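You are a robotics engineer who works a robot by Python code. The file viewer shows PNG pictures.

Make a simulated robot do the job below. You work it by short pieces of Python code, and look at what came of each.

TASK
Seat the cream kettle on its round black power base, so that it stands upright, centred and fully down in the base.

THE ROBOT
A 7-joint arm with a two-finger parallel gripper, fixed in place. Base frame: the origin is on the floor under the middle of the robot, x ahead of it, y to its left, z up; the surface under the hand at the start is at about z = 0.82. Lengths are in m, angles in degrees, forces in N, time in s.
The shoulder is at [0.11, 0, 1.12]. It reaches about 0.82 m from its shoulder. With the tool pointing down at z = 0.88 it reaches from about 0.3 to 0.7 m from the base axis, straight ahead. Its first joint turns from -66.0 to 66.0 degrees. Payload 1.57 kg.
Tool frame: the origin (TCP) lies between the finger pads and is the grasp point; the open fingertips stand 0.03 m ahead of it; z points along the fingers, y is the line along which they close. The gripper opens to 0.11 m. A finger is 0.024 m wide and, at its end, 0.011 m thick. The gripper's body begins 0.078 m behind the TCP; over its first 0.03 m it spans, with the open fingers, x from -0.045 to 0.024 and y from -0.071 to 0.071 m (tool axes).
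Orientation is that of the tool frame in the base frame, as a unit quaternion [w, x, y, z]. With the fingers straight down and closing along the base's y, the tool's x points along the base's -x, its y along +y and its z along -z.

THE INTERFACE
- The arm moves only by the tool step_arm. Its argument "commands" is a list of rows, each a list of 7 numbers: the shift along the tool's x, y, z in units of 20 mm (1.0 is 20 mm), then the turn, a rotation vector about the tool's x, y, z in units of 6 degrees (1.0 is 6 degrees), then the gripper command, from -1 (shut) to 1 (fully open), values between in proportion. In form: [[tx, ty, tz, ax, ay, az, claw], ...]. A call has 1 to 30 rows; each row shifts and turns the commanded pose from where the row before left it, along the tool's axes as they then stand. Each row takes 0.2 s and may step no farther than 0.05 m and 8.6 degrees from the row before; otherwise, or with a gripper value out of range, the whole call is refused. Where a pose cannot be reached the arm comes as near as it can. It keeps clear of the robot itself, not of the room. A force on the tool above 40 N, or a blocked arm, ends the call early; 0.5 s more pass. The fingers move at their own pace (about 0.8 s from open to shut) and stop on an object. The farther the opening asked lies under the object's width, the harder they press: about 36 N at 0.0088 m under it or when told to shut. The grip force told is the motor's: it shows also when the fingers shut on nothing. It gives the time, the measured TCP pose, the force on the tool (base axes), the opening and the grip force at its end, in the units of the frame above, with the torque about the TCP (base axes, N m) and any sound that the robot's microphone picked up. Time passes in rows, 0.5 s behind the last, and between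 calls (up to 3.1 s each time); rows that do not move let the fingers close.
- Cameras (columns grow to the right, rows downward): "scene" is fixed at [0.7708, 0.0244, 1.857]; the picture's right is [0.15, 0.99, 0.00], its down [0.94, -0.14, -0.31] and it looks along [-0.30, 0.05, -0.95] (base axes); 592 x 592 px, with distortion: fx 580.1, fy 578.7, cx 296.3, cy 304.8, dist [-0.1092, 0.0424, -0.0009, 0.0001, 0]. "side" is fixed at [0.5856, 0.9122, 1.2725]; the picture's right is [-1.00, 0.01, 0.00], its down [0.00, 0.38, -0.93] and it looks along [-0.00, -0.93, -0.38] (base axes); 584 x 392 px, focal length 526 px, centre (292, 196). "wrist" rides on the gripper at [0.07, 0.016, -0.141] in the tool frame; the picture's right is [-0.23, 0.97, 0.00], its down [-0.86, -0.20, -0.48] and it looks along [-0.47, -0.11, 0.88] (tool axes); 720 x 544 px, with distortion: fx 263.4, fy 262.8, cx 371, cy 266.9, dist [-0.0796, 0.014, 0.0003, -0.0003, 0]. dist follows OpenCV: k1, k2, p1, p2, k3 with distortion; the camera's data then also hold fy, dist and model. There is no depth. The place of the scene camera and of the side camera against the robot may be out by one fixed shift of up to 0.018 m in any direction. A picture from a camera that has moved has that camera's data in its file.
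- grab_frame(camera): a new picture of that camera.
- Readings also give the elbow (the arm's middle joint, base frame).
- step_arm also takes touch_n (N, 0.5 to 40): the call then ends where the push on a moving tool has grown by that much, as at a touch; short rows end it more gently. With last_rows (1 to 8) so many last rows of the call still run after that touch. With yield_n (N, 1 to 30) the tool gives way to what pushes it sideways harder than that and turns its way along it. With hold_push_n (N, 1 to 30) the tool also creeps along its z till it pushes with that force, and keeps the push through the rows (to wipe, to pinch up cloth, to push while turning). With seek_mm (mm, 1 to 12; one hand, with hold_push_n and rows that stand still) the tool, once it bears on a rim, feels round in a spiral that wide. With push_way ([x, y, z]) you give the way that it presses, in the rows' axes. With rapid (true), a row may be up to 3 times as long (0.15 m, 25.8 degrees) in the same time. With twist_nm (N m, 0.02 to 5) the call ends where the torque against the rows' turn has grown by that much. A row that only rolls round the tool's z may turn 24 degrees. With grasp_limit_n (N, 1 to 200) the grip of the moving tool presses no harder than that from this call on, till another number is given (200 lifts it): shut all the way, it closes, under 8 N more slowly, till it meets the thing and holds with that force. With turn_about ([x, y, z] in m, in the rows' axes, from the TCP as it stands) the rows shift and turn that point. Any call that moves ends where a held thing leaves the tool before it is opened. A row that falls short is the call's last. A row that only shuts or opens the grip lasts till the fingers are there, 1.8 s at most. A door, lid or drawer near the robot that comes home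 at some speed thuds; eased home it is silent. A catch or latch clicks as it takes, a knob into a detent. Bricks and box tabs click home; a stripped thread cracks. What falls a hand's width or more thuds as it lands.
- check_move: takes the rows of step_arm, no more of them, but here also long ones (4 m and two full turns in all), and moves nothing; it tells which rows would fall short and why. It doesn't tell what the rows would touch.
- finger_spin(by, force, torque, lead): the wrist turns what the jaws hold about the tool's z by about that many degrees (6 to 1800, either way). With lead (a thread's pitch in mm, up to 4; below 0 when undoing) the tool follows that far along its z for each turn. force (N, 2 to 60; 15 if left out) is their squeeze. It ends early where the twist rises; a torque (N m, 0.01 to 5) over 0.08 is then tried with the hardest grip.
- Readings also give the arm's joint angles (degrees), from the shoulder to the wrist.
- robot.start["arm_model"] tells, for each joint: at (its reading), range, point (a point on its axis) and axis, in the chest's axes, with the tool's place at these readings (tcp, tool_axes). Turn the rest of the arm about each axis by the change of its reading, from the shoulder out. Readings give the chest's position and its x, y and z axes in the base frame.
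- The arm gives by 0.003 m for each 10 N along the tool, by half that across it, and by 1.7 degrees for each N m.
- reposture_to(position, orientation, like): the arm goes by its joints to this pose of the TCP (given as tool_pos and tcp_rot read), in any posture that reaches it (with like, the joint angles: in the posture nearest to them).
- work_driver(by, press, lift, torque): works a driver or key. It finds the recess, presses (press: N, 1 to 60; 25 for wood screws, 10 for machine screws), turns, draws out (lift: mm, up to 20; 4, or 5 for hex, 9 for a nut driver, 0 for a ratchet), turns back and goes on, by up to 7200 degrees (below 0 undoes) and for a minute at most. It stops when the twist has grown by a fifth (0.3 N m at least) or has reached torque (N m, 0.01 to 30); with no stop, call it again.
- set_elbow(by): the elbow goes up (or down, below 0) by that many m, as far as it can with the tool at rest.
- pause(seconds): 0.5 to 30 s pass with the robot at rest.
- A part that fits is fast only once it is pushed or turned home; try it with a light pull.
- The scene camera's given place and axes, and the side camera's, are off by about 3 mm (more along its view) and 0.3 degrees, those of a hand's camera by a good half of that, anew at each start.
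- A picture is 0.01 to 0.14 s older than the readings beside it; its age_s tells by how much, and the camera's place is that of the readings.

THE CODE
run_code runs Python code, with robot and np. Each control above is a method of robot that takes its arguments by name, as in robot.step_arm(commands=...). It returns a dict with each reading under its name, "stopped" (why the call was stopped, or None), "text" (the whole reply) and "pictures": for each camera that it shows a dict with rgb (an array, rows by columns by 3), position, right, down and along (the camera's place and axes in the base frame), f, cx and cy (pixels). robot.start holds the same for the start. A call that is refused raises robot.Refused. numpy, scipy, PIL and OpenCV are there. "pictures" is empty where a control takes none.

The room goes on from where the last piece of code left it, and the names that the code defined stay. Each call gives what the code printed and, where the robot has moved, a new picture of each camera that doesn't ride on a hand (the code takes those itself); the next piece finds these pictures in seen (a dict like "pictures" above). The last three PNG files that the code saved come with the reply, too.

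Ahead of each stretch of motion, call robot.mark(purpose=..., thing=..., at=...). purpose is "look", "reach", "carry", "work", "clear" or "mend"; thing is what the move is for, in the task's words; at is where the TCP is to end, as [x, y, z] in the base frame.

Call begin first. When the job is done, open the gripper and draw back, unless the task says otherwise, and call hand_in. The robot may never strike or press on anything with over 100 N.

Request:
begin()

```text
The code runs in /workdir/runs/start0.
t: 0.0
tool_pos: [0.3702, 0.1768, 1.1558]
tcp_rot: [0.0, 0.001, 1.0, 0.0]
force: [0.2, 0.2, 0.6]
ft_torque: [0.0, 0.03, 0.01]
finger_gap: 0.1099
gripper_force: 0.2
joint angles: [-42.7, 7.9, -0.1, 101.9, 0.0, 70.3, 42.7]
elbow: [0.1623, 0.0472, 1.4508]
chest position: [0.111, 0.0001, 1.1201]
chest axes: [[1.0, 0.0, 0.0], [0.0, 1.0, 0.0], [0.0, 0.0, 1.0]]
at 0 s; pictures: scene, side
```

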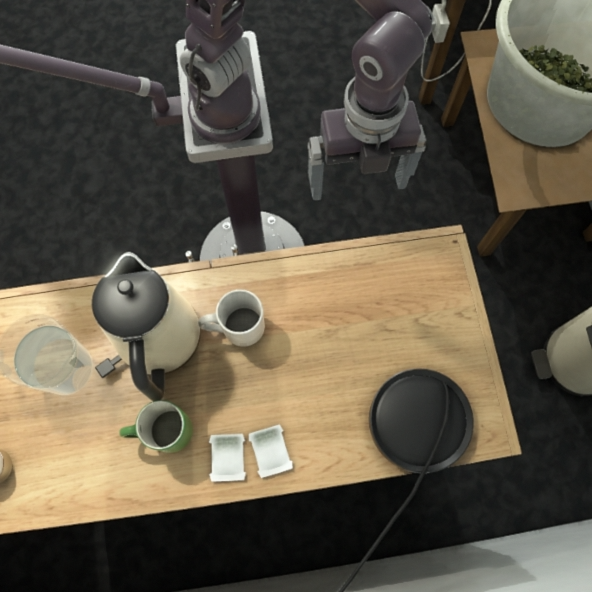

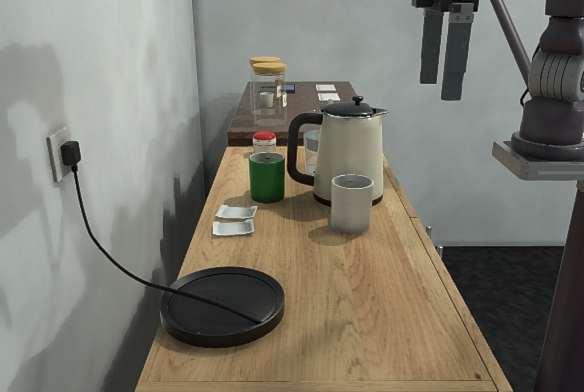

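```python
from PIL import Image
import cv2
print(robot.start.keys())
print(robot.start['arm_model'])
P=robot.start['pictures']
for k,v in P.items(): print(k,{a:b for a,b in v.items() if a!='rgb'})
def crop(p,box,s,name):
    im=Image.fromarray(p['rgb'] if isinstance(p,dict) else p).crop(box)
    im=im.resize((im.width*s,im.height*s),Image.BICUBIC); im.save(name)
crop(P['scene'],(340,340,520,540),5,'a.png')
crop(P['side'],(130,230,320,370),6,'b.png')
w=robot.grab_frame(camera='wrist'); print(w['text'])
print({a:b for a,b in w['pictures']['wrist'].items() if a!='rgb'})
Image.fromarray(w['pictures']['wrist']['rgb']).save('c.png')
```

```text
dict_keys(['stopped', 'text', 't', 'tool_pos', 'tcp_rot', 'force', 'ft_torque', 'finger_gap', 'gripper_force', 'joint angles', 'elbow', 'chest position', 'chest axes', 'pictures', 'arm_model'])
{'at': [-42.72, 7.87, -0.06, 101.88, 0.01, 70.26, 42.66], 'range': [[-64.0, 64.0], [-84.0, 118.0], [-147.0, 147.0], [2.0, 147.0], [-164.0, 164.0], [-115.0, 115.0], [-172.0, 172.0]], 'point': [[0.0, 0.0, -0.114], [0.0, 0.0, 0.0], [0.0101, 0.0094, 0.1], [0.0534, 0.0493, 0.3295], [0.1141, 0.1052, 0.3286], [0.2602, 0.1767, 0.2726], [0.2602, 0.1767, 0.2086]], 'axis': [[0.0, 0.0, -1.0], [-0.6784, 0.7347, 0.0], [0.1005, 0.0929, 0.9906], [-0.6777, 0.7353, -0.0001], [0.6921, 0.6378, -0.3378], [-0.6777, 0.7354, 0.0], [0.0, 0.0, -1.0]], 'slides': [False, False, False, False, False, False, False], 'tcp': [0.2602, 0.1767, 0.0356], 'tool_axes': [[-1.0, 0.0, 0.0], [0.0, 1.0, 0.0], [0.0, 0.0, -1.0]]}
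scene {'position': array([0.7708, 0.0244, 1.857 ]), 'right': array([0.1499, 0.9887, 0.    ]), 'down': array([ 0.9407, -0.1426, -0.3079]), 'along': array([-0.3044,  0.0462, -0.9514]), 'f': 580.1, 'cx': 296.3, 'cy': 304.8, 'fy': 578.7, 'dist': array([-1.092e-01,  4.240e-02, -9.000e-04,  1.000e-04,  0.000e+00]), 'model': 'radial', 'age_s': 0.017}
wrist {'position': array([0.3009, 0.1924, 1.2981]), 'right': array([ 2.272e-01,  9.739e-01, -6.000e-04]), 'down': array([ 0.8546, -0.1991,  0.4795]), 'along': array([ 0.4669, -0.1094, -0.8775]), 'f': 263.4, 'cx': 371.0, 'cy': 266.9, 'fy': 262.8, 'dist': array([-0.0796,  0.014 ,  0.0003, -0.0003,  0.    ]), 'model': 'radial', 'age_s': 0.021}
side {'position': array([0.5856, 0.9122, 1.2725]), 'right': array([-1.    ,  0.0051,  0.    ]), 'down': array([ 0.0019,  0.3793, -0.9253]), 'along': array([-0.0047, -0.9252, -0.3793]), 'f': 525.6, 'cx': 292.0, 'cy': 196.0, 'age_s': 0.023}
taken
{'position': array([0.3009, 0.1924, 1.2981]), 'right': array([ 2.272e-01,  9.739e-01, -6.000e-04]), 'down': array([ 0.8546, -0.1991,  0.4795]), 'along': array([ 0.4669, -0.1094, -0.8775]), 'f': 263.4, 'cx': 371.0, 'cy': 266.9, 'fy': 262.8, 'dist': array([-0.0796,  0.014 ,  0.0003, -0.0003,  0.    ]), 'model': 'radial', 'age_s': 0.021}
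at 0 s; pictures: a.png, b.png, c.png
```

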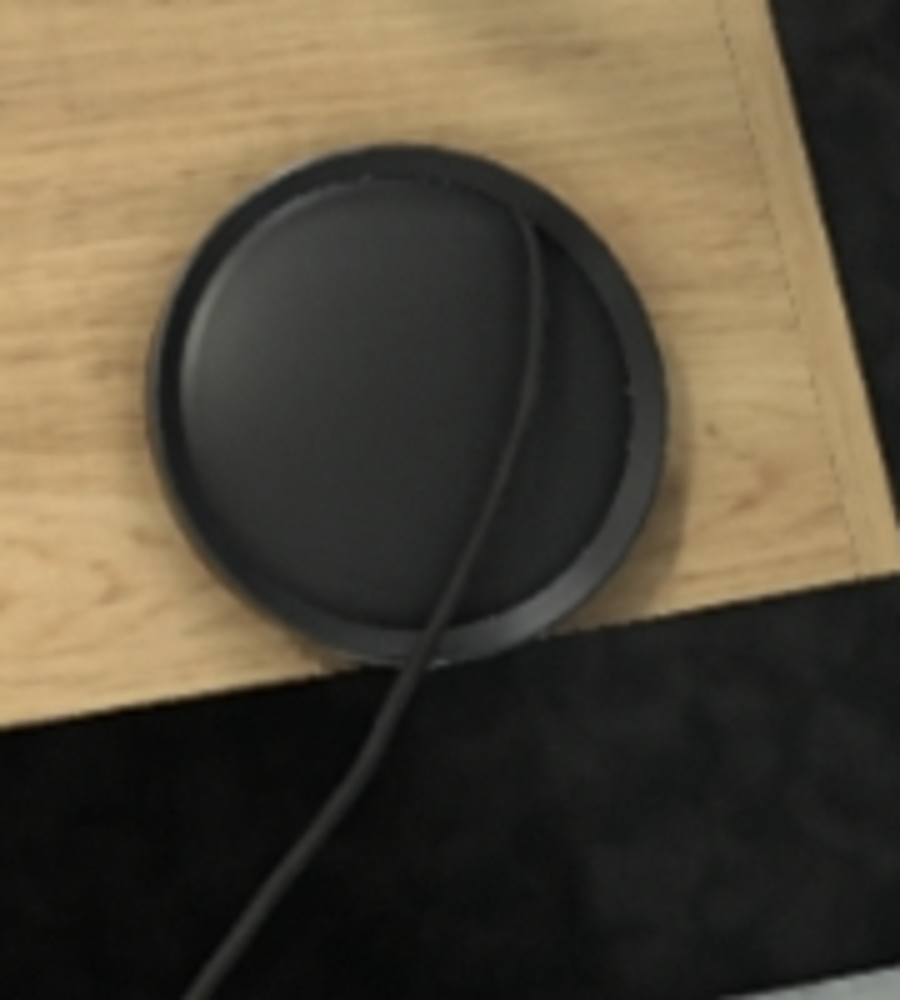

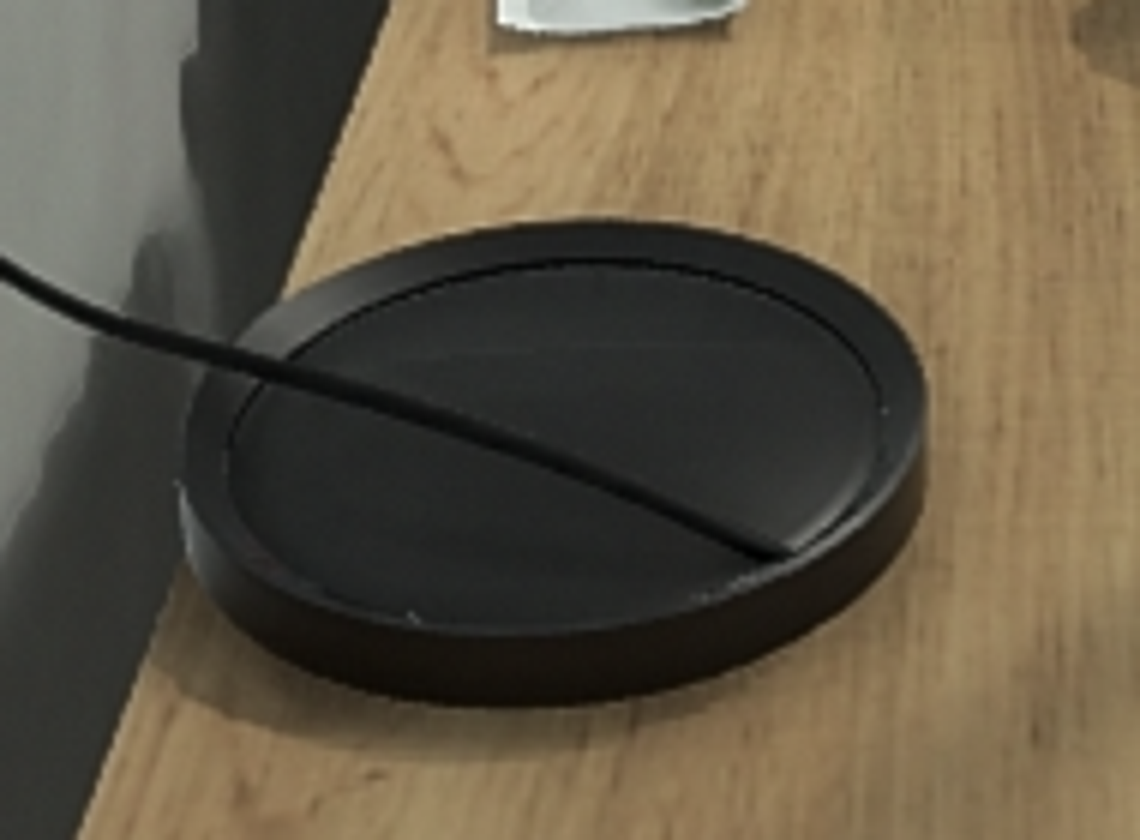

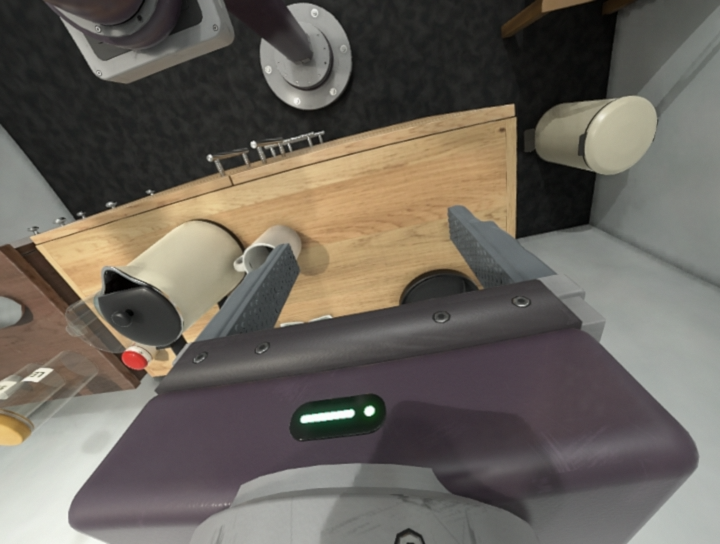

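```python
W0=w['pictures']['wrist']
def K(p): return np.array([[p['f'],0,p['cx']],[0,p.get('fy',p['f']),p['cy']],[0,0,1.]])
def Rc(p): 
    R=np.array([p['right'],p['down'],p['along']],float); u,s,vt=np.linalg.svd(R); return u@vt
def D(p): return np.array(p.get('dist',np.zeros(5)),float)
def ray(p,uv):
    n=cv2.undistortPointsIter(np.array([[uv]],float),K(p),D(p),None,None,(3,100,1e-9))[0,0]
    d=Rc(p).T@np.array([n[0],n[1],1.]); return np.array(p['position'],float),d/np.linalg.norm(d)
def onz(p,uv,z):
    o,d=ray(p,uv); return o+d*(z-o[2])/d[2]
def proj(p,X):
    X=np.atleast_2d(np.array(X,float)); Xc=(X-p['position'])@Rc(p).T
    return cv2.projectPoints(Xc,np.zeros(3),np.zeros(3),K(p),D(p))[0][:,0]
def tri(*obs):
    A=np.zeros((3,3));b=np.zeros(3);rs=[]
    for p,uv in obs:
        o,d=ray(p,uv);M=np.eye(3)-np.outer(d,d);A+=M;b+=M@o;rs.append((o,M))
    X=np.linalg.solve(A,b); return X,[round(float(np.linalg.norm(M@(X-o))),4) for o,M in rs]
np.set_printoptions(precision=4,suppress=True)
crop(P['scene'],(60,230,290,470),4,'a.png')
crop(P['side'],(230,80,410,245),6,'b.png')
crop(W0,(60,190,320,390),4,'c.png')
```

```text
at 0 s; pictures: a.png, b.png, c.png
```

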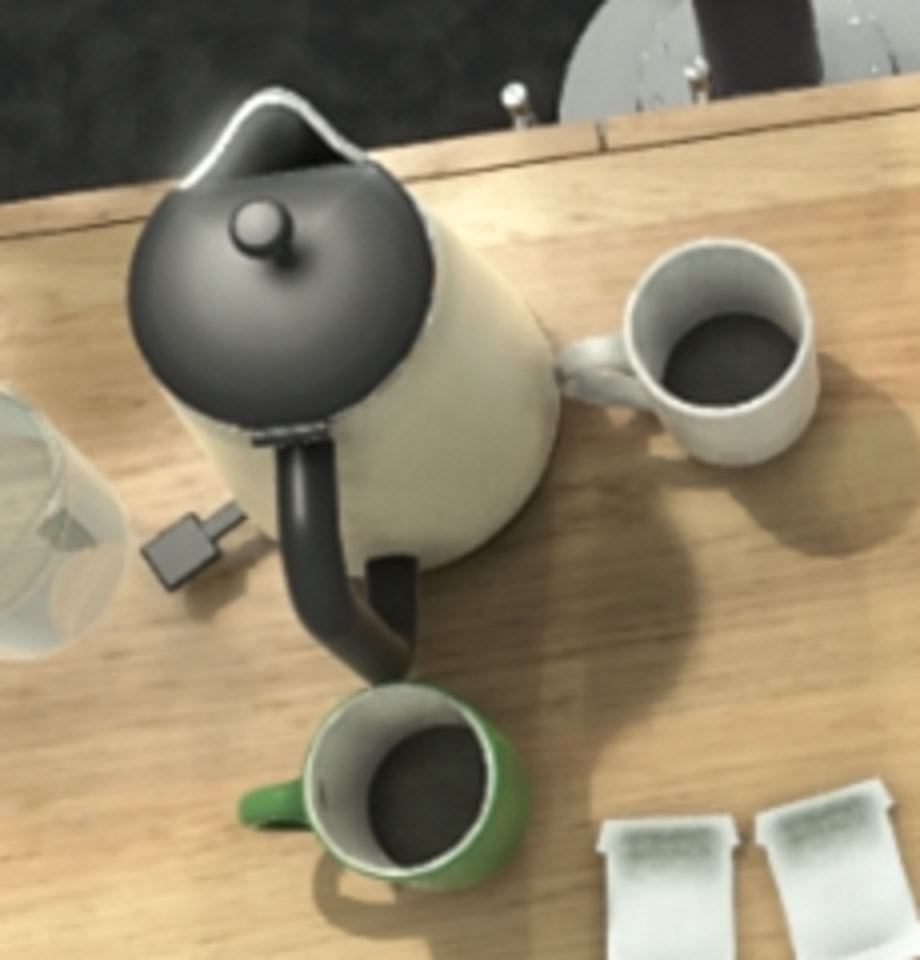

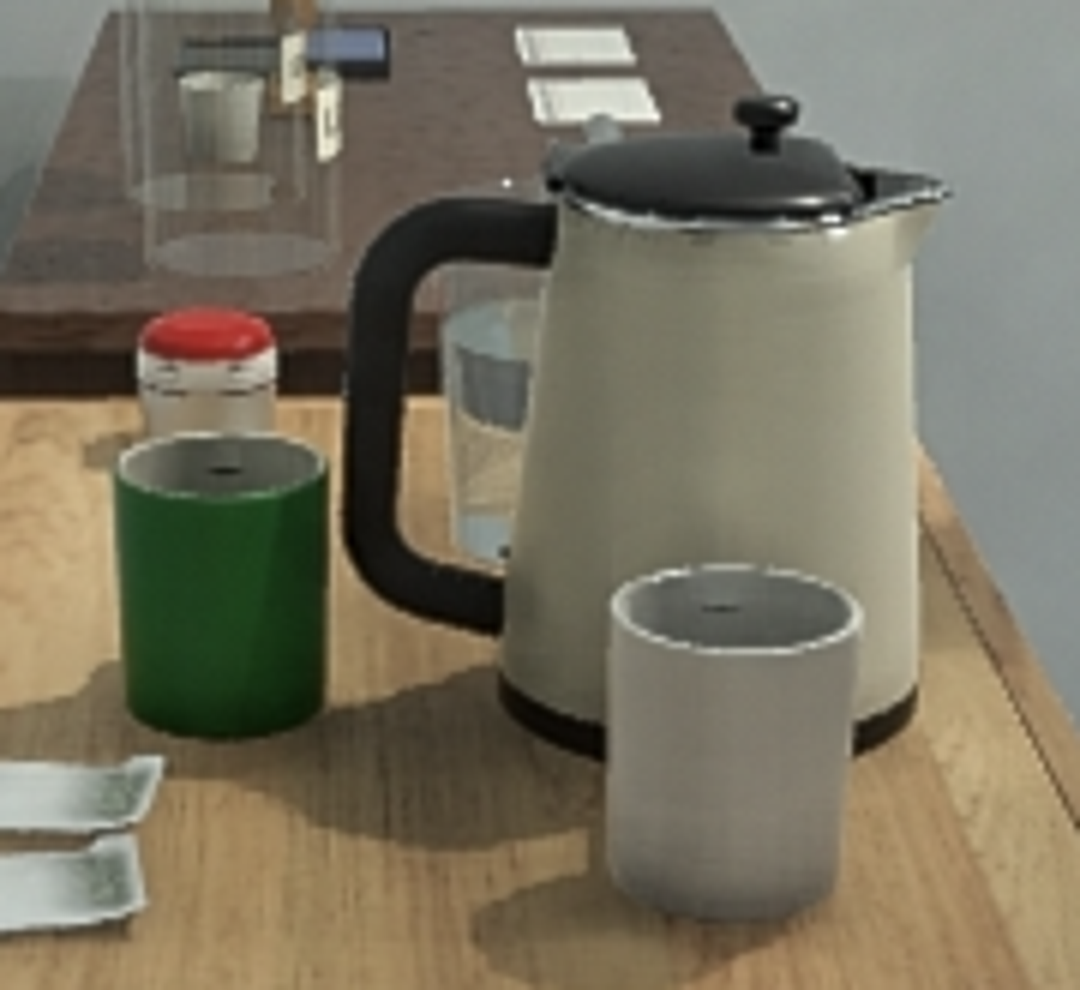

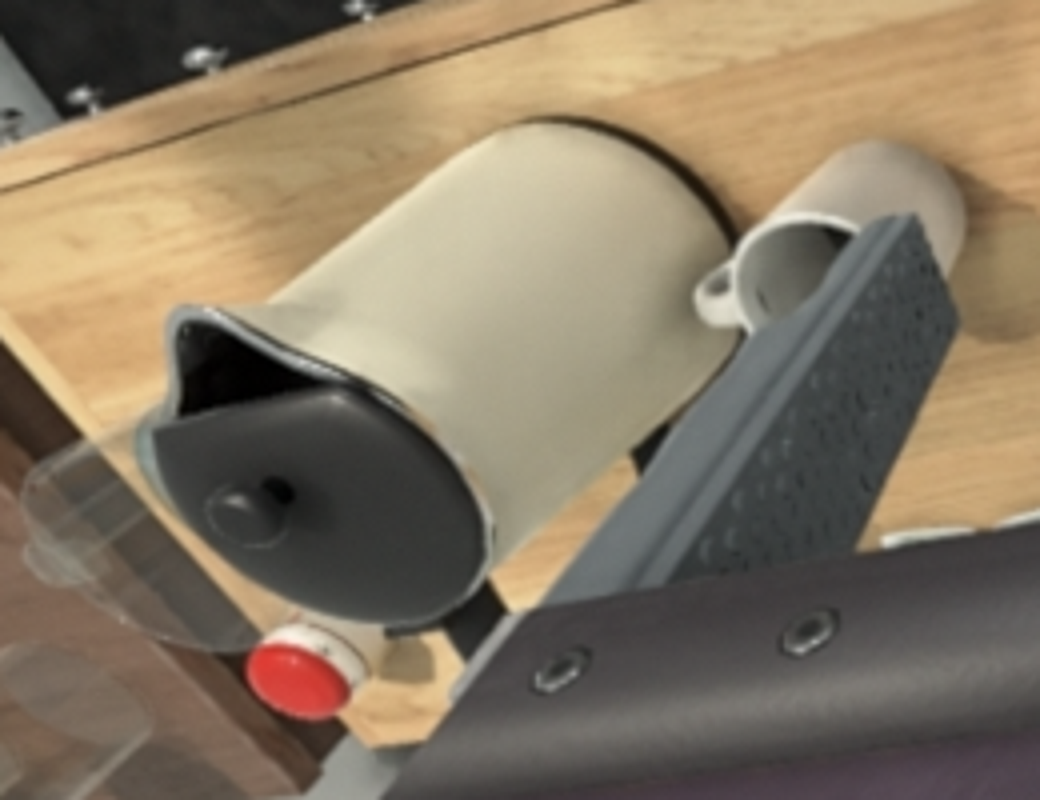

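```python
S=P['scene'];Sd=P['side']
def cs(x,y): return (60+x/4-.5,230+y/4-.5)
def cd(x,y): return (230+x/6-.5,80+y/6-.5)
def cw(x,y): return (60+x/4-.5,190+y/4-.5)
pts={'knob':(cs(260,227),cd(766,107),cw(245,514)),'spout':(cs(274,92),cd(950,190),cw(180,310)),
 'hinge':(cs(291,438),cd(553,183),cw(425,622))}
for k,(a,b,c) in pts.items():
    print(k,tri((S,a),(Sd,b)),tri((S,a),(W0,c)),tri((Sd,b),(W0,c)))
crop(S,(290,90,490,290),5,'a.png')
crop(Sd,(384,0,584,392),3,'b.png')
crop(W0,(380,80,600,320),4,'c.png')
```

```text
knob (array([ 0.4434, -0.1866,  1.0455]), [0.0002, 0.0002]) (array([ 0.4397, -0.1893,  1.0382]), [0.0011, 0.0011]) (array([ 0.4405, -0.1884,  1.0426]), [0.0035, 0.0035])
spout (array([ 0.3764, -0.1854,  1.0166]), [0.0006, 0.0006]) (array([ 0.3728, -0.1871,  1.0134]), [0.0014, 0.0014]) (array([ 0.374 , -0.1907,  1.0137]), [0.0024, 0.0024])
hinge (array([ 0.5181, -0.1871,  1.0184]), [0.001, 0.001]) (array([ 0.5167, -0.1892,  1.0123]), [0.0008, 0.0008]) (array([ 0.5157, -0.1868,  1.0169]), [0.0023, 0.0023])
at 0 s; pictures: a.png, b.png, c.png
```

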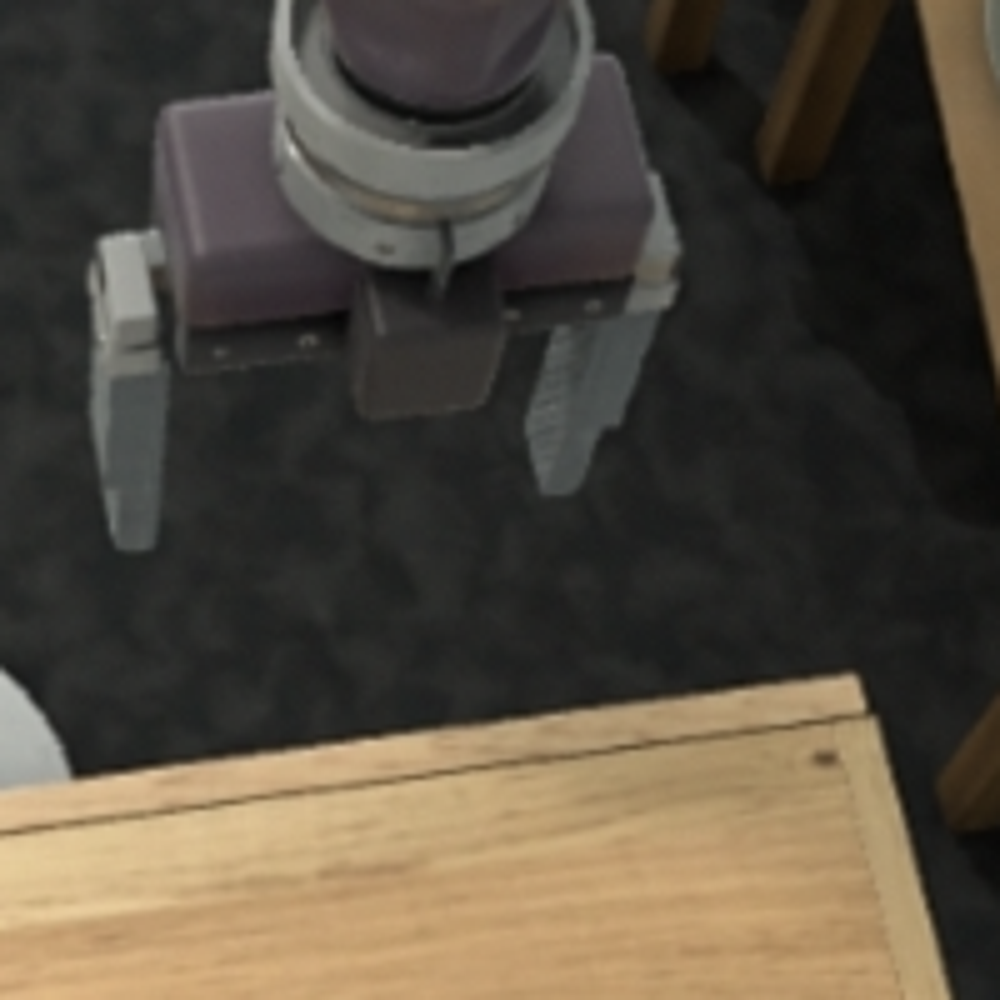

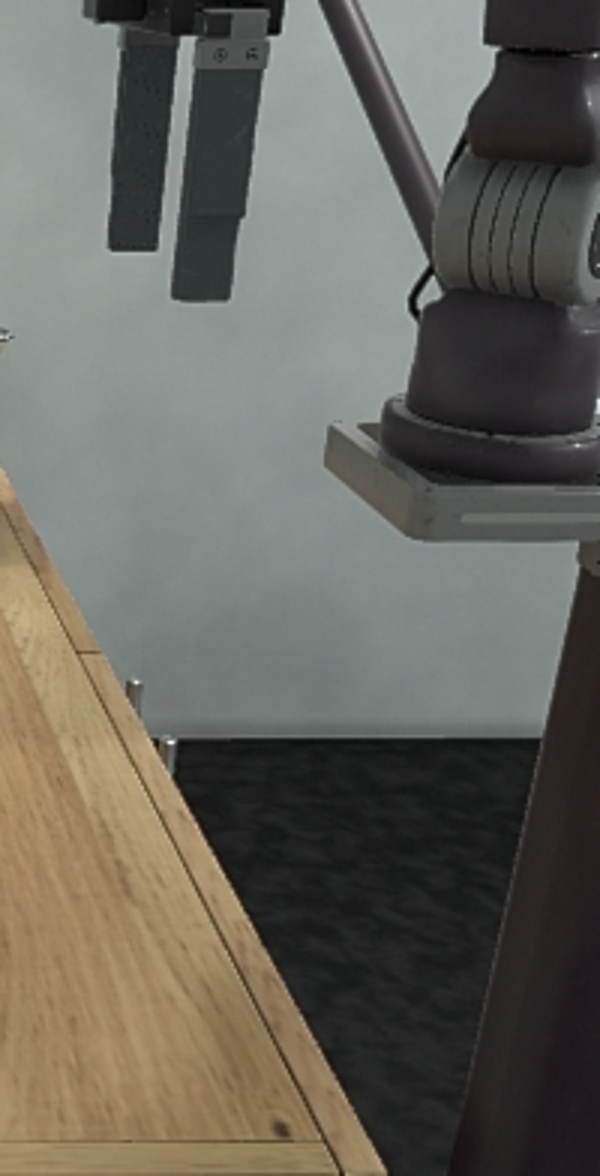

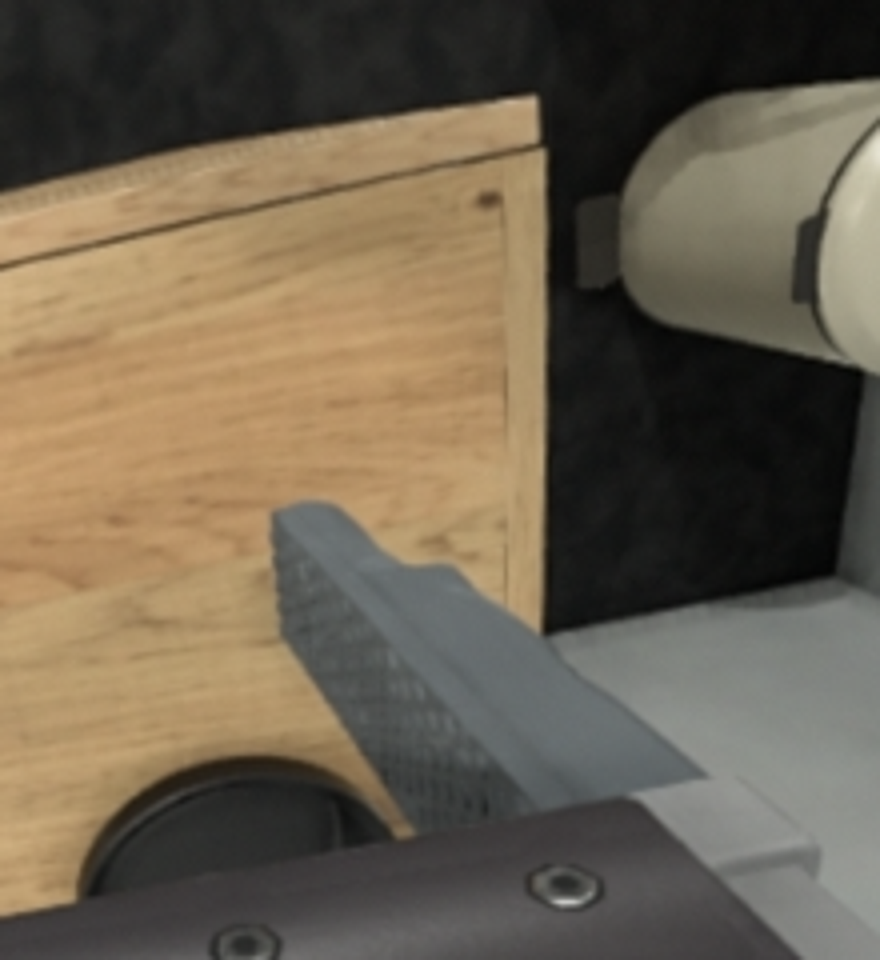

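```python
a=(290+825/5-.5,90+758/5-.5);b=(384+281/3-.5,1129/3-.5);c=(380+488/4-.5,80+199/4-.5)
print('knot',tri((S,a),(Sd,b)),tri((S,a),(W0,c)),tri((Sd,b),(W0,c)))
knot=(a,b,c)
a=(290+877/5-.5,90+715/5-.5);c=(380+546/4-.5,80+147/4-.5)
print('corner',tri((S,a),(W0,c)))
tcp=np.array(robot.start['tool_pos'])
for nm,off in {'R +x edge':(0.012,-0.0605,-0.03),'L +x edge':(0.012,0.0605,-0.03)}.items():
    print(nm,(proj(S,tcp+off)+.5-[290,90])*5)
for nm,off in {'R inner':(0,-0.055,-0.03),'L outer':(0,0.066,-0.03)}.items():
    print(nm,(proj(Sd,tcp+off)+.5-[384,0])*3)
print((proj(W0,[tcp+(-.012,.055,-.03),tcp+(.012,.055,-.03)])+.5-[380,80])*4)
print((proj(W0,[tcp+(-.012,-.055,-.03),tcp+(.012,-.055,-.03)])+.5-[60,190])*4)
# cord
def bs(x,y): return (340+x/5-.5,340+y/5-.5)
def bd(x,y): return (130+x/6-.5,230+y/6-.5)
cs_=[(512,205),(530,230),(537,300),(530,390),(500,480),(460,575),(420,660),(365,765),(280,880),(195,995)]
cd_=np.array([(790,558),(700,522),(560,462),(420,415),(290,375),(130,332),(60,300),(0,268)],float)
t=np.linspace(0,len(cd_)-1,300); cdi=np.c_[np.interp(t,range(len(cd_)),cd_[:,0]),np.interp(t,range(len(cd_)),cd_[:,1])]
for q in cs_:
    r=min((tri((S,bs(*q)),(Sd,bd(*u))) for u in cdi),key=lambda r:r[1][0]); print(q,r)
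```

```text
knot (array([0.3564, 0.4008, 0.8239]), [0.0004, 0.0004]) (array([0.3512, 0.4065, 0.8105]), [0.0009, 0.0009]) (array([0.3526, 0.4007, 0.8232]), [0.0031, 0.0031])
corner (array([0.3357, 0.4319, 0.8101]), [0.0008, 0.0008])
R +x edge [[149.1298 535.4651]]
L +x edge [[565.8278 481.1266]]
R inner [[148.4763 260.3715]]
L outer [[219.9601 312.9143]]
[[274.7404 501.3247]
 [287.6945 631.3174]]
[[932.7059 199.5429]
 [978.7417 314.475 ]]
(512, 205) (array([0.6248, 0.3097, 0.8378]), [0.0001, 0.0001])
(530, 230) (array([0.6353, 0.3122, 0.8446]), [0.0001, 0.0001])
(537, 300) (array([0.6612, 0.3066, 0.8536]), [0.0001, 0.0001])
(530, 390) (array([0.692 , 0.2956, 0.86  ]), [0.0, 0.0])
(500, 480) (array([0.7202, 0.279 , 0.8589]), [0.0001, 0.0001])
(460, 575) (array([0.749 , 0.2595, 0.8552]), [0.0002, 0.0002])
(420, 660) (array([0.7748, 0.2413, 0.8507]), [0.0001, 0.0001])
(365, 765) (array([0.8057, 0.217 , 0.8451]), [0.0, 0.0])
(280, 880) (array([0.8383, 0.1827, 0.8374]), [0.0, 0.0])
(195, 995) (array([0.8631, 0.1474, 0.818 ]), [0.0092, 0.0092])
at 0 s; pictures: none, as the robot has not moved
```

```python
from scipy.optimize import least_squares
from scipy.spatial.transform import Rotation as Rot
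def avg(cam,n=8):
    fr=[robot.grab_frame(camera=cam)['pictures'][cam] for _ in range(n)]
    p=dict(fr[-1]); p['rgb']=np.mean([f['rgb'] for f in fr],0).round().astype(np.uint8); return p
S=avg('scene');Sd=avg('side');W0=avg('wrist')
def adj(p,dp,dr):
    q=dict(p);R=Rot.from_rotvec(dr).as_matrix()
    q['position']=np.array(p['position'])+dp
    for k in('right','down','along'): q[k]=R@p[k]
    return q
lm=dict(pts);lm['knot']=knot
lm['seam']=(cs(603,150),(384+78/3-.5,652/3-.5),(232.5,185))
known=[('s',tcp+(0.010,-0.0605,-0.03),(290+135/5-.5,90+550/5-.5)),('s',tcp+(0.010,0.0605,-0.03),(290+560/5-.5,90+494/5-.5)),
       ('d',tcp+(0,-0.055,-0.03),(384+133/3-.5,251/3-.5)),('d',tcp+(0,0.066,-0.03),(384+201/3-.5,301/3-.5))]
def cams(x): return adj(S,x[0:3]+x[3:6],x[6:9]),adj(Sd,x[0:3]+x[9:12],x[12:15]),adj(W0,x[15:18],x[18:21])
def res(x):
    c=cams(x);r=[x[0:3]/.01,x[3:6]/.003,x[6:9]/.004,x[9:12]/.003,x[12:15]/.004,x[15:18]/.0017,x[18:21]/.003]
    for i,(k,o) in enumerate(lm.items()):
        X=x[21+3*i:24+3*i]
        for cc,uv in zip(c,o): r.append((proj(cc,X)[0]-uv)/(0.4 if k=='knot' else 1.0))
    for k,X,uv in known: r.append((proj(c[0 if k=='s' else 1],X)[0]-uv)/0.7)
    return np.concatenate(r)
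x0=np.r_[np.zeros(21),np.concatenate([tri((S,o[0]),(Sd,o[1]))[0] for o in lm.values()])]
sol=least_squares(res,x0);xc=sol.x;print(xc[:21].reshape(-1,3),dict(zip(lm,xc[21:].reshape(-1,3))),sol.cost)
fixS=lambda p:adj(p,xc[0:3]+xc[3:6],xc[6:9]);fixD=lambda p:adj(p,xc[0:3]+xc[9:12],xc[12:15])
S1,D1,W1=cams(xc)
def gam(p,g=0.6): return (255*(p['rgb']/255.)**g).astype(np.uint8)
crop(gam(S),(340,340,520,540),5,'a.png')
crop(gam(Sd),(130,230,320,370),6,'b.png')
crop(gam(Sd),(270,85,400,215),8,'c.png')
```

```text
[[-0.0077  0.0044 -0.0048]
 [-0.0007  0.0003 -0.0001]
 [-0.0002 -0.      0.0002]
 [-0.      0.0001 -0.0004]
 [-0.0019 -0.0004  0.0006]
 [-0.0006  0.0008 -0.0009]
 [ 0.0019  0.0011 -0.0002]] {'knob': array([ 0.4357, -0.1818,  1.0418]), 'spout': array([ 0.3696, -0.1807,  1.0157]), 'hinge': array([ 0.5112, -0.1818,  1.0157]), 'knot': array([0.3489, 0.4047, 0.8202]), 'seam': array([ 0.3313, -0.0724,  0.8171])} 3.3287217321120264
at 0 s; pictures: a.png, b.png, c.png
```

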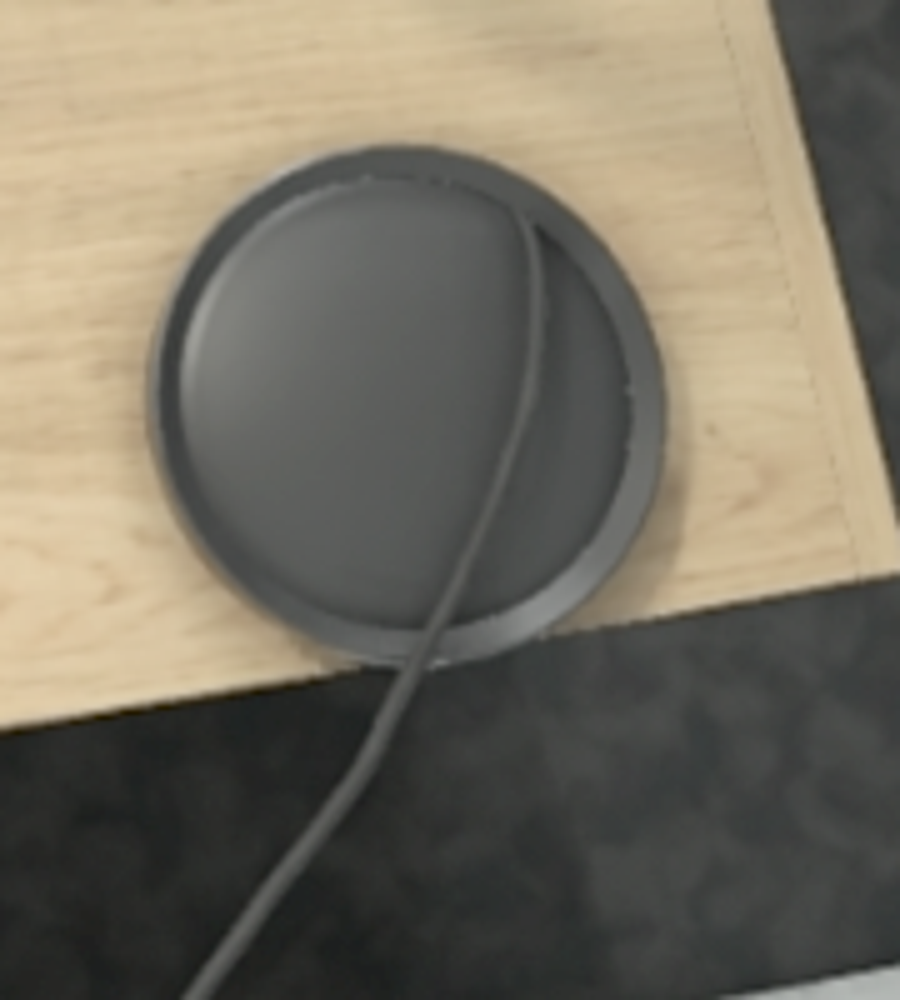

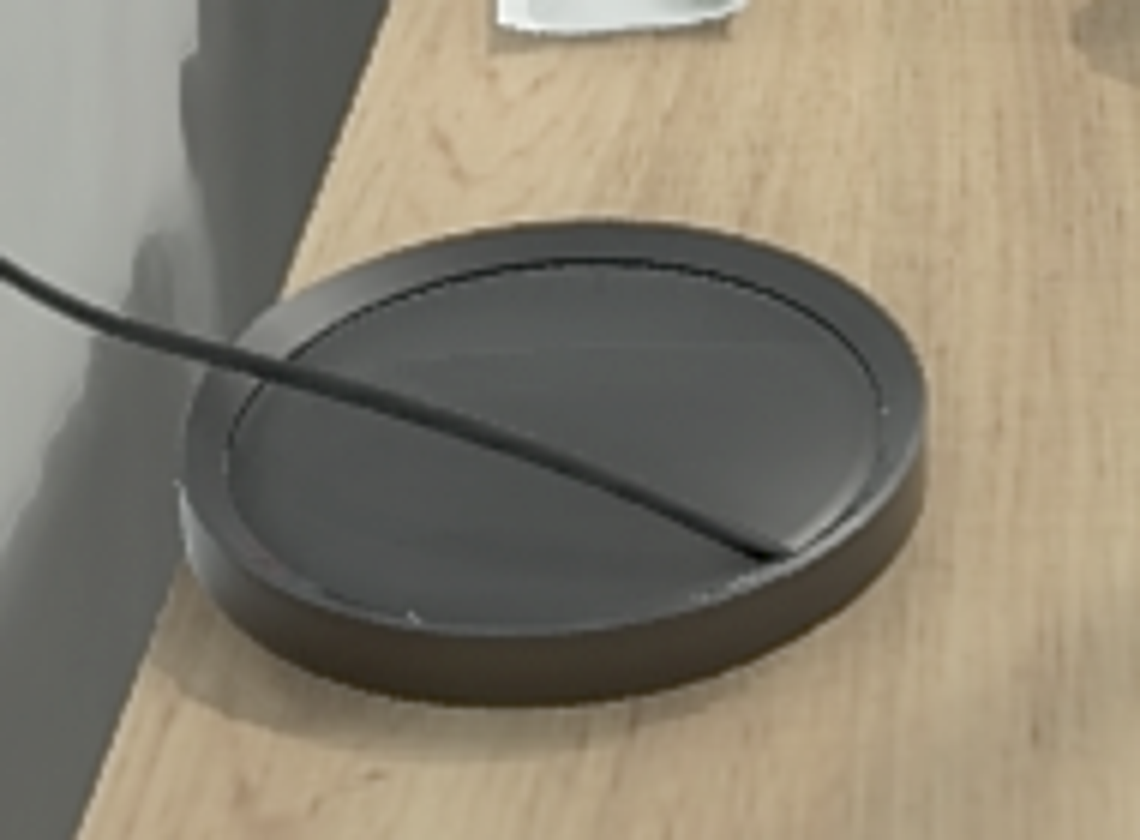

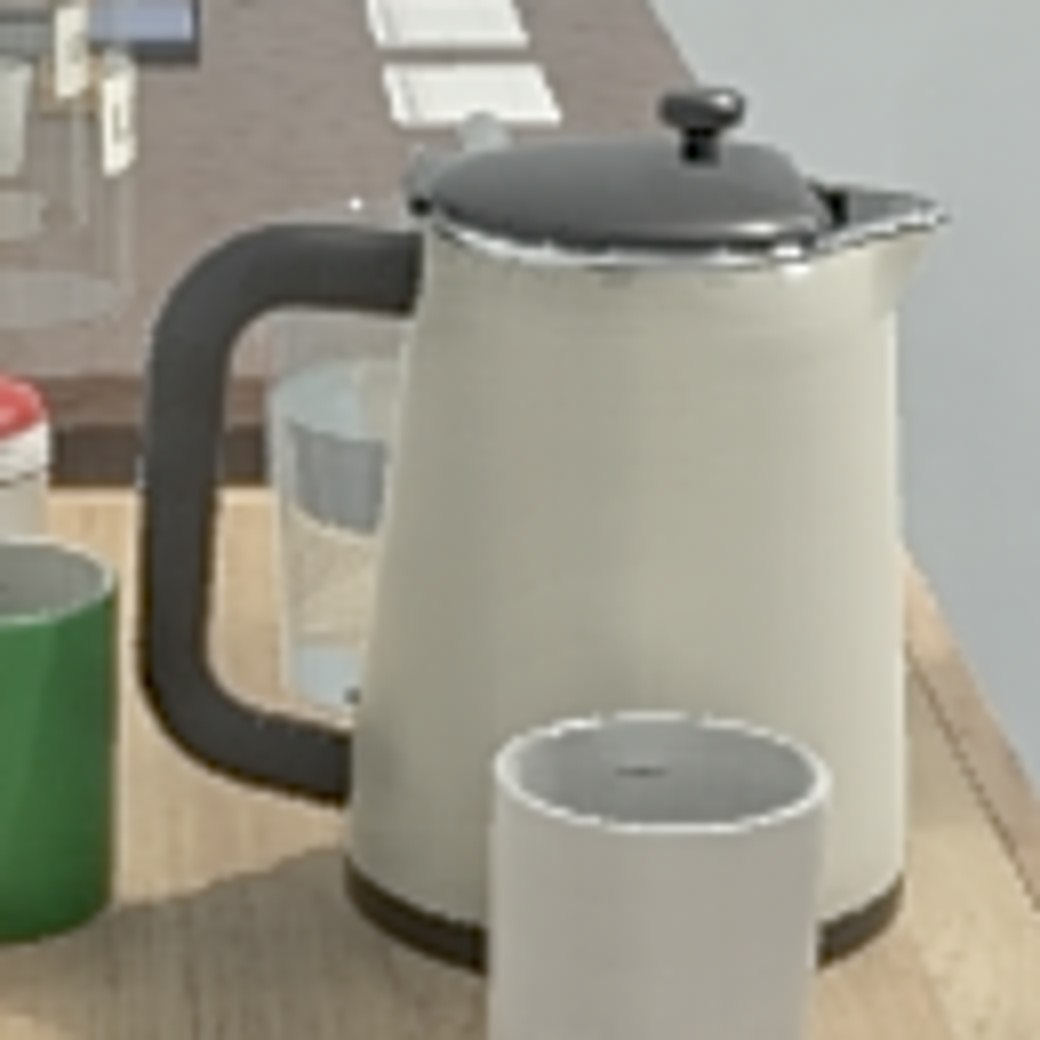

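```python
th=np.linspace(0,2*np.pi,721)
def circ(c,r,R=np.eye(3)): return np.array(c)+(np.c_[r*np.cos(th),r*np.sin(th),0*th])@R.T
def cdist(p,X,uvs):
    U=proj(p,X).astype(np.float32)
    return np.array([cv2.pointPolygonTest(U.reshape(-1,1,2),(float(u),float(v)),True) for u,v in uvs])
def fitc(obs,x0):
    s=least_squares(lambda x:np.concatenate([cdist(p,circ(x[:3],x[3]),u) for p,u in obs]),x0,diff_step=1e-3); return s.x,np.abs(s.fun).max()
inn_s=[bs(*q) for q in [(180,385),(205,280),(280,205),(370,177),(445,182),(590,280),(631,390),(610,510),(540,595),(390,630),(270,585),(200,490)]]
inn_d=[bd(*q) for q in [(227,460),(262,385),(400,298),(590,260),(750,288),(850,350),(884,412),(850,505),(270,545)]]
print('inner',fitc([(S1,inn_s),(D1,inn_d)],[.68,.25,.84,.078]))
out_s=[bs(*q) for q in [(400,143),(520,172),(620,265),(666,400),(640,530),(550,635),(430,660),(300,165)]]
out_d=[bd(*q) for q in [(600,218),(400,250),(290,298),(800,258),(900,335),(927,410),(520,635),(700,605),(850,530),(300,595),(183,470)]]
print('outer top',fitc([(S1,out_s),(D1,out_d)],[.68,.25,.845,.09]))
def ce(x,y): return (270+x/8-.5,85+y/8-.5)
# kettle foot band top
kb_d=[ce(*q) for q in [(347,860),(380,893),(430,915),(485,930),(825,925),(870,900),(903,868)]]
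kb_s=[cs(*q) for q in [(558,400),(548,460),(515,517),(470,552),(425,570)]]
kb_w=[cw(*q) for q in [(545,122),(600,133),(660,165),(705,210),(728,248)]]
print('foot',fitc([(S1,kb_s),(D1,kb_d),(W1,kb_w)],[.45,-.18,.83,.075]))
lid_s=[cs(*q) for q in [(128,290),(140,230),(150,365),(210,418),(370,395),(420,335),(434,270),(410,197)]]
lid_w=[cw(*q) for q in [(165,490),(220,560),(300,605),(390,625),(460,603),(485,540),(455,470),(400,418)]]
print('lid',fitc([(S1,lid_s),(W1,lid_w)],[.45,-.18,1.015,.06]))
def ony(p,uv,y):
    o,d=ray(p,uv); return o+d*(y-o[1])/d[1]
for q in [(420,232),(420,315),(290,222),(290,305),(195,265),(245,325),(150,360),(228,365),(140,500),(216,500),(138,650),(208,650),(345,735),(345,805)]:
    print(q,ony(D1,ce(*q),-.182))
for q,z in [((277,470),1.0),((335,470),1.0),((283,560),1.0),((342,560),1.0),((367,575),.86),((417,575),.86),((415,650),.88)]: print(q,onz(S1,cs(*q),z))
print('green',tri((S1,cs(400,782)),(D1,cd(221,465))),'white',tri((S1,cs(718,325)),(D1,cd(736,608))))
print('white handle',onz(S1,cs(560,365),.89),'switch',onz(S1,cs(155,572),.85),onz(S1,cs(240,510),.85))
```

```text
inner (array([0.6772, 0.2613, 0.8344, 0.0795]), np.float64(1.8433519631364448))
outer top (array([0.6776, 0.2623, 0.8418, 0.0897]), np.float64(1.9154605464663597))
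foot (array([ 0.4494, -0.1832,  0.835 ,  0.0795]), np.float64(0.5192814173367274))
lid (array([ 0.4489, -0.1811,  1.0192,  0.0597]), np.float64(0.9872789849891782))
(420, 232) [ 0.5093 -0.182   1.0082]
(420, 315) [ 0.5089 -0.182   0.9857]
(290, 222) [ 0.5439 -0.182   1.011 ]
(290, 305) [ 0.5436 -0.182   0.9885]
(195, 265) [ 0.569  -0.182   0.9994]
(245, 325) [ 0.5556 -0.182   0.9831]
(150, 360) [ 0.5811 -0.182   0.9735]
(228, 365) [ 0.5601 -0.182   0.9721]
(140, 500) [ 0.5839 -0.182   0.9344]
(216, 500) [ 0.5633 -0.182   0.9344]
(138, 650) [ 0.5846 -0.182   0.8914]
(208, 650) [ 0.5653 -0.182   0.8914]
(345, 735) [ 0.5272 -0.182   0.8663]
(345, 805) [ 0.5269 -0.182   0.8455]
(277, 470) [ 0.5186 -0.1921  1.    ]
(335, 470) [ 0.5218 -0.1699  1.    ]
(283, 560) [ 0.5539 -0.1922  1.    ]
(342, 560) [ 0.5571 -0.1699  1.    ]
(367, 575) [ 0.5316 -0.1921  0.86  ]
(417, 575) [ 0.5348 -0.1703  0.86  ]
(415, 650) [ 0.5715 -0.1699  0.88  ]
green (array([ 0.6299, -0.1739,  0.9141]), [0.001, 0.001]) white (array([ 0.4587, -0.0232,  0.9151]), [0.0001, 0.0001])
white handle [ 0.4583 -0.0946  0.89  ] switch [ 0.5144 -0.2887  0.85  ] [ 0.4917 -0.2489  0.85  ]
at 0 s; pictures: none, as the robot has not moved
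```

```python
def q2R(q): return Rot.from_quat([q[1],q[2],q[3],q[0]]).as_matrix()
Rdown=np.diag([-1.,1,-1])
def Rz(d): return Rot.from_euler('z',d,degrees=True).as_matrix()
def rows_from(p0,R0,poses,g):
    rows=[];p=np.array(p0,float);R=R0
    for i,(p1,R1) in enumerate(poses):
        gi=g[i] if hasattr(g,'__len__') else g
        rows.append([*(R.T@(np.array(p1)-p)/.02),*(np.degrees(Rot.from_matrix(R.T@R1).as_rotvec())/6),gi]);p=np.array(p1,float);R=R1
    return [[float(v) for v in r] for r in rows]
def ease(n): t=np.arange(1,n+1)/n; return 0.5-0.5*np.cos(np.pi*t)
def line(p0,R0,p1,R1,n,s=None):
    rv=Rot.from_matrix(R1@R0.T).as_rotvec()
    return [(np.array(p0)+(np.array(p1)-p0)*u,Rot.from_rotvec(rv*u).as_matrix()@R0) for u in (ease(n) if s is None else s)]
p0=np.array(robot.start['tool_pos']);R0=q2R(robot.start['tcp_rot'])
B=np.array([.6775,.262]);G=np.array([.571,-.181,.95]);off=np.array([.122,0,0])
for psi in(-100,-110,-120,-135):
    pe=np.r_[B,0]+Rz(psi)@off
    poses=[(G+[0,0,.13],Rdown),(G,Rdown),(G+[0,0,.14],Rdown),(pe+[0,0,1.09],Rz(psi)@Rdown),(pe+[0,0,.964],Rz(psi)@Rdown),(pe+[0,0,1.12],Rz(psi)@Rdown)]
    print(psi,pe,robot.check_move(commands=rows_from(p0,R0,poses,1))['text'])
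```

```text
-100 [0.6563 0.1419 0.    ] would fall short: row 4, 6 (row 4: the arm is stretched; short by 0.02 m and 6.0 degrees; no clear posture reaches the last pose from here; it does with the tool turned by [17.0, -25.0, 0.0] degrees about the base axes)
-110 [0.6358 0.1474 0.    ] would fall short: row 6 (row 6: the arm is stretched; short by 0.008 m and 0.0 degrees; no clear posture reaches the last pose from here; it does with the tool turned by [6.0, -14.0, 0.0] degrees about the base axes)
-120 [0.6165 0.1563 0.    ] every row is in reach
-135 [0.5912 0.1757 0.    ] every row is in reach
at 0 s; pictures: scene, side
```

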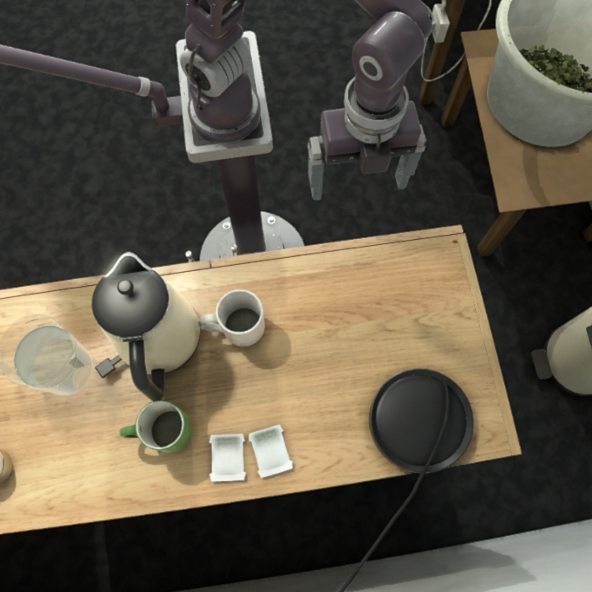

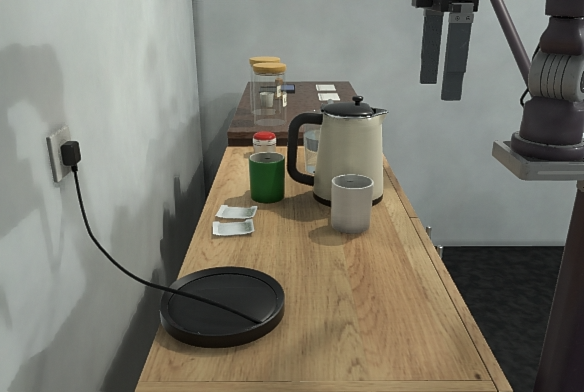

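```python
H=np.array([.571,-.181,1.075])
s=ease(15)
poses=[(np.r_[p0[:2]+(H[:2]-p0[:2])*u, p0[2]+(H[2]-p0[2])*u**2.5],Rdown) for u in s]
robot.mark(purpose='reach',thing='cream kettle',at=[.571,-.181,.95])
r=robot.step_arm(commands=rows_from(p0,R0,poses,1-0.9*s));print(r['text'])
W2=avg('wrist',4);Image.fromarray(W2['rgb']).resize((1440,1088),Image.BICUBIC).save('a.png')
print(proj(W2,[[.511,-.181,1.016],[.544,-.181,1.011],[.4357,-.1818,1.0418],[.3696,-.1807,1.0157]])*2+1)
```

```text
t: 3.5
tool_pos: [0.5724, -0.1799, 1.0747]
tcp_rot: [0.001, -0.002, 1.0, 0.001]
force: [-0.1, -0.1, -0.4]
ft_torque: [-0.01, -0.01, -0.03]
finger_gap: 0.0606
gripper_force: 0.0
joint angles: [12.1, 44.3, -8.8, 59.6, 6.5, 76.5, -20.1]
elbow: [0.3568, -0.0564, 1.342]
joints allow a turn about the tool's z of: [210.0, -190.0]
chest position: [0.111, 0.0001, 1.1201]
chest axes: [[1.0, 0.0, 0.0], [0.0, 1.0, 0.0], [0.0, 0.0, 1.0]]
[[ 700.7323  294.3594]
 [ 723.7444  382.4389]
 [ 615.8034    2.8311]
 [ 555.0372 -293.5575]]
at 4 s; pictures: scene, side, a.png
```

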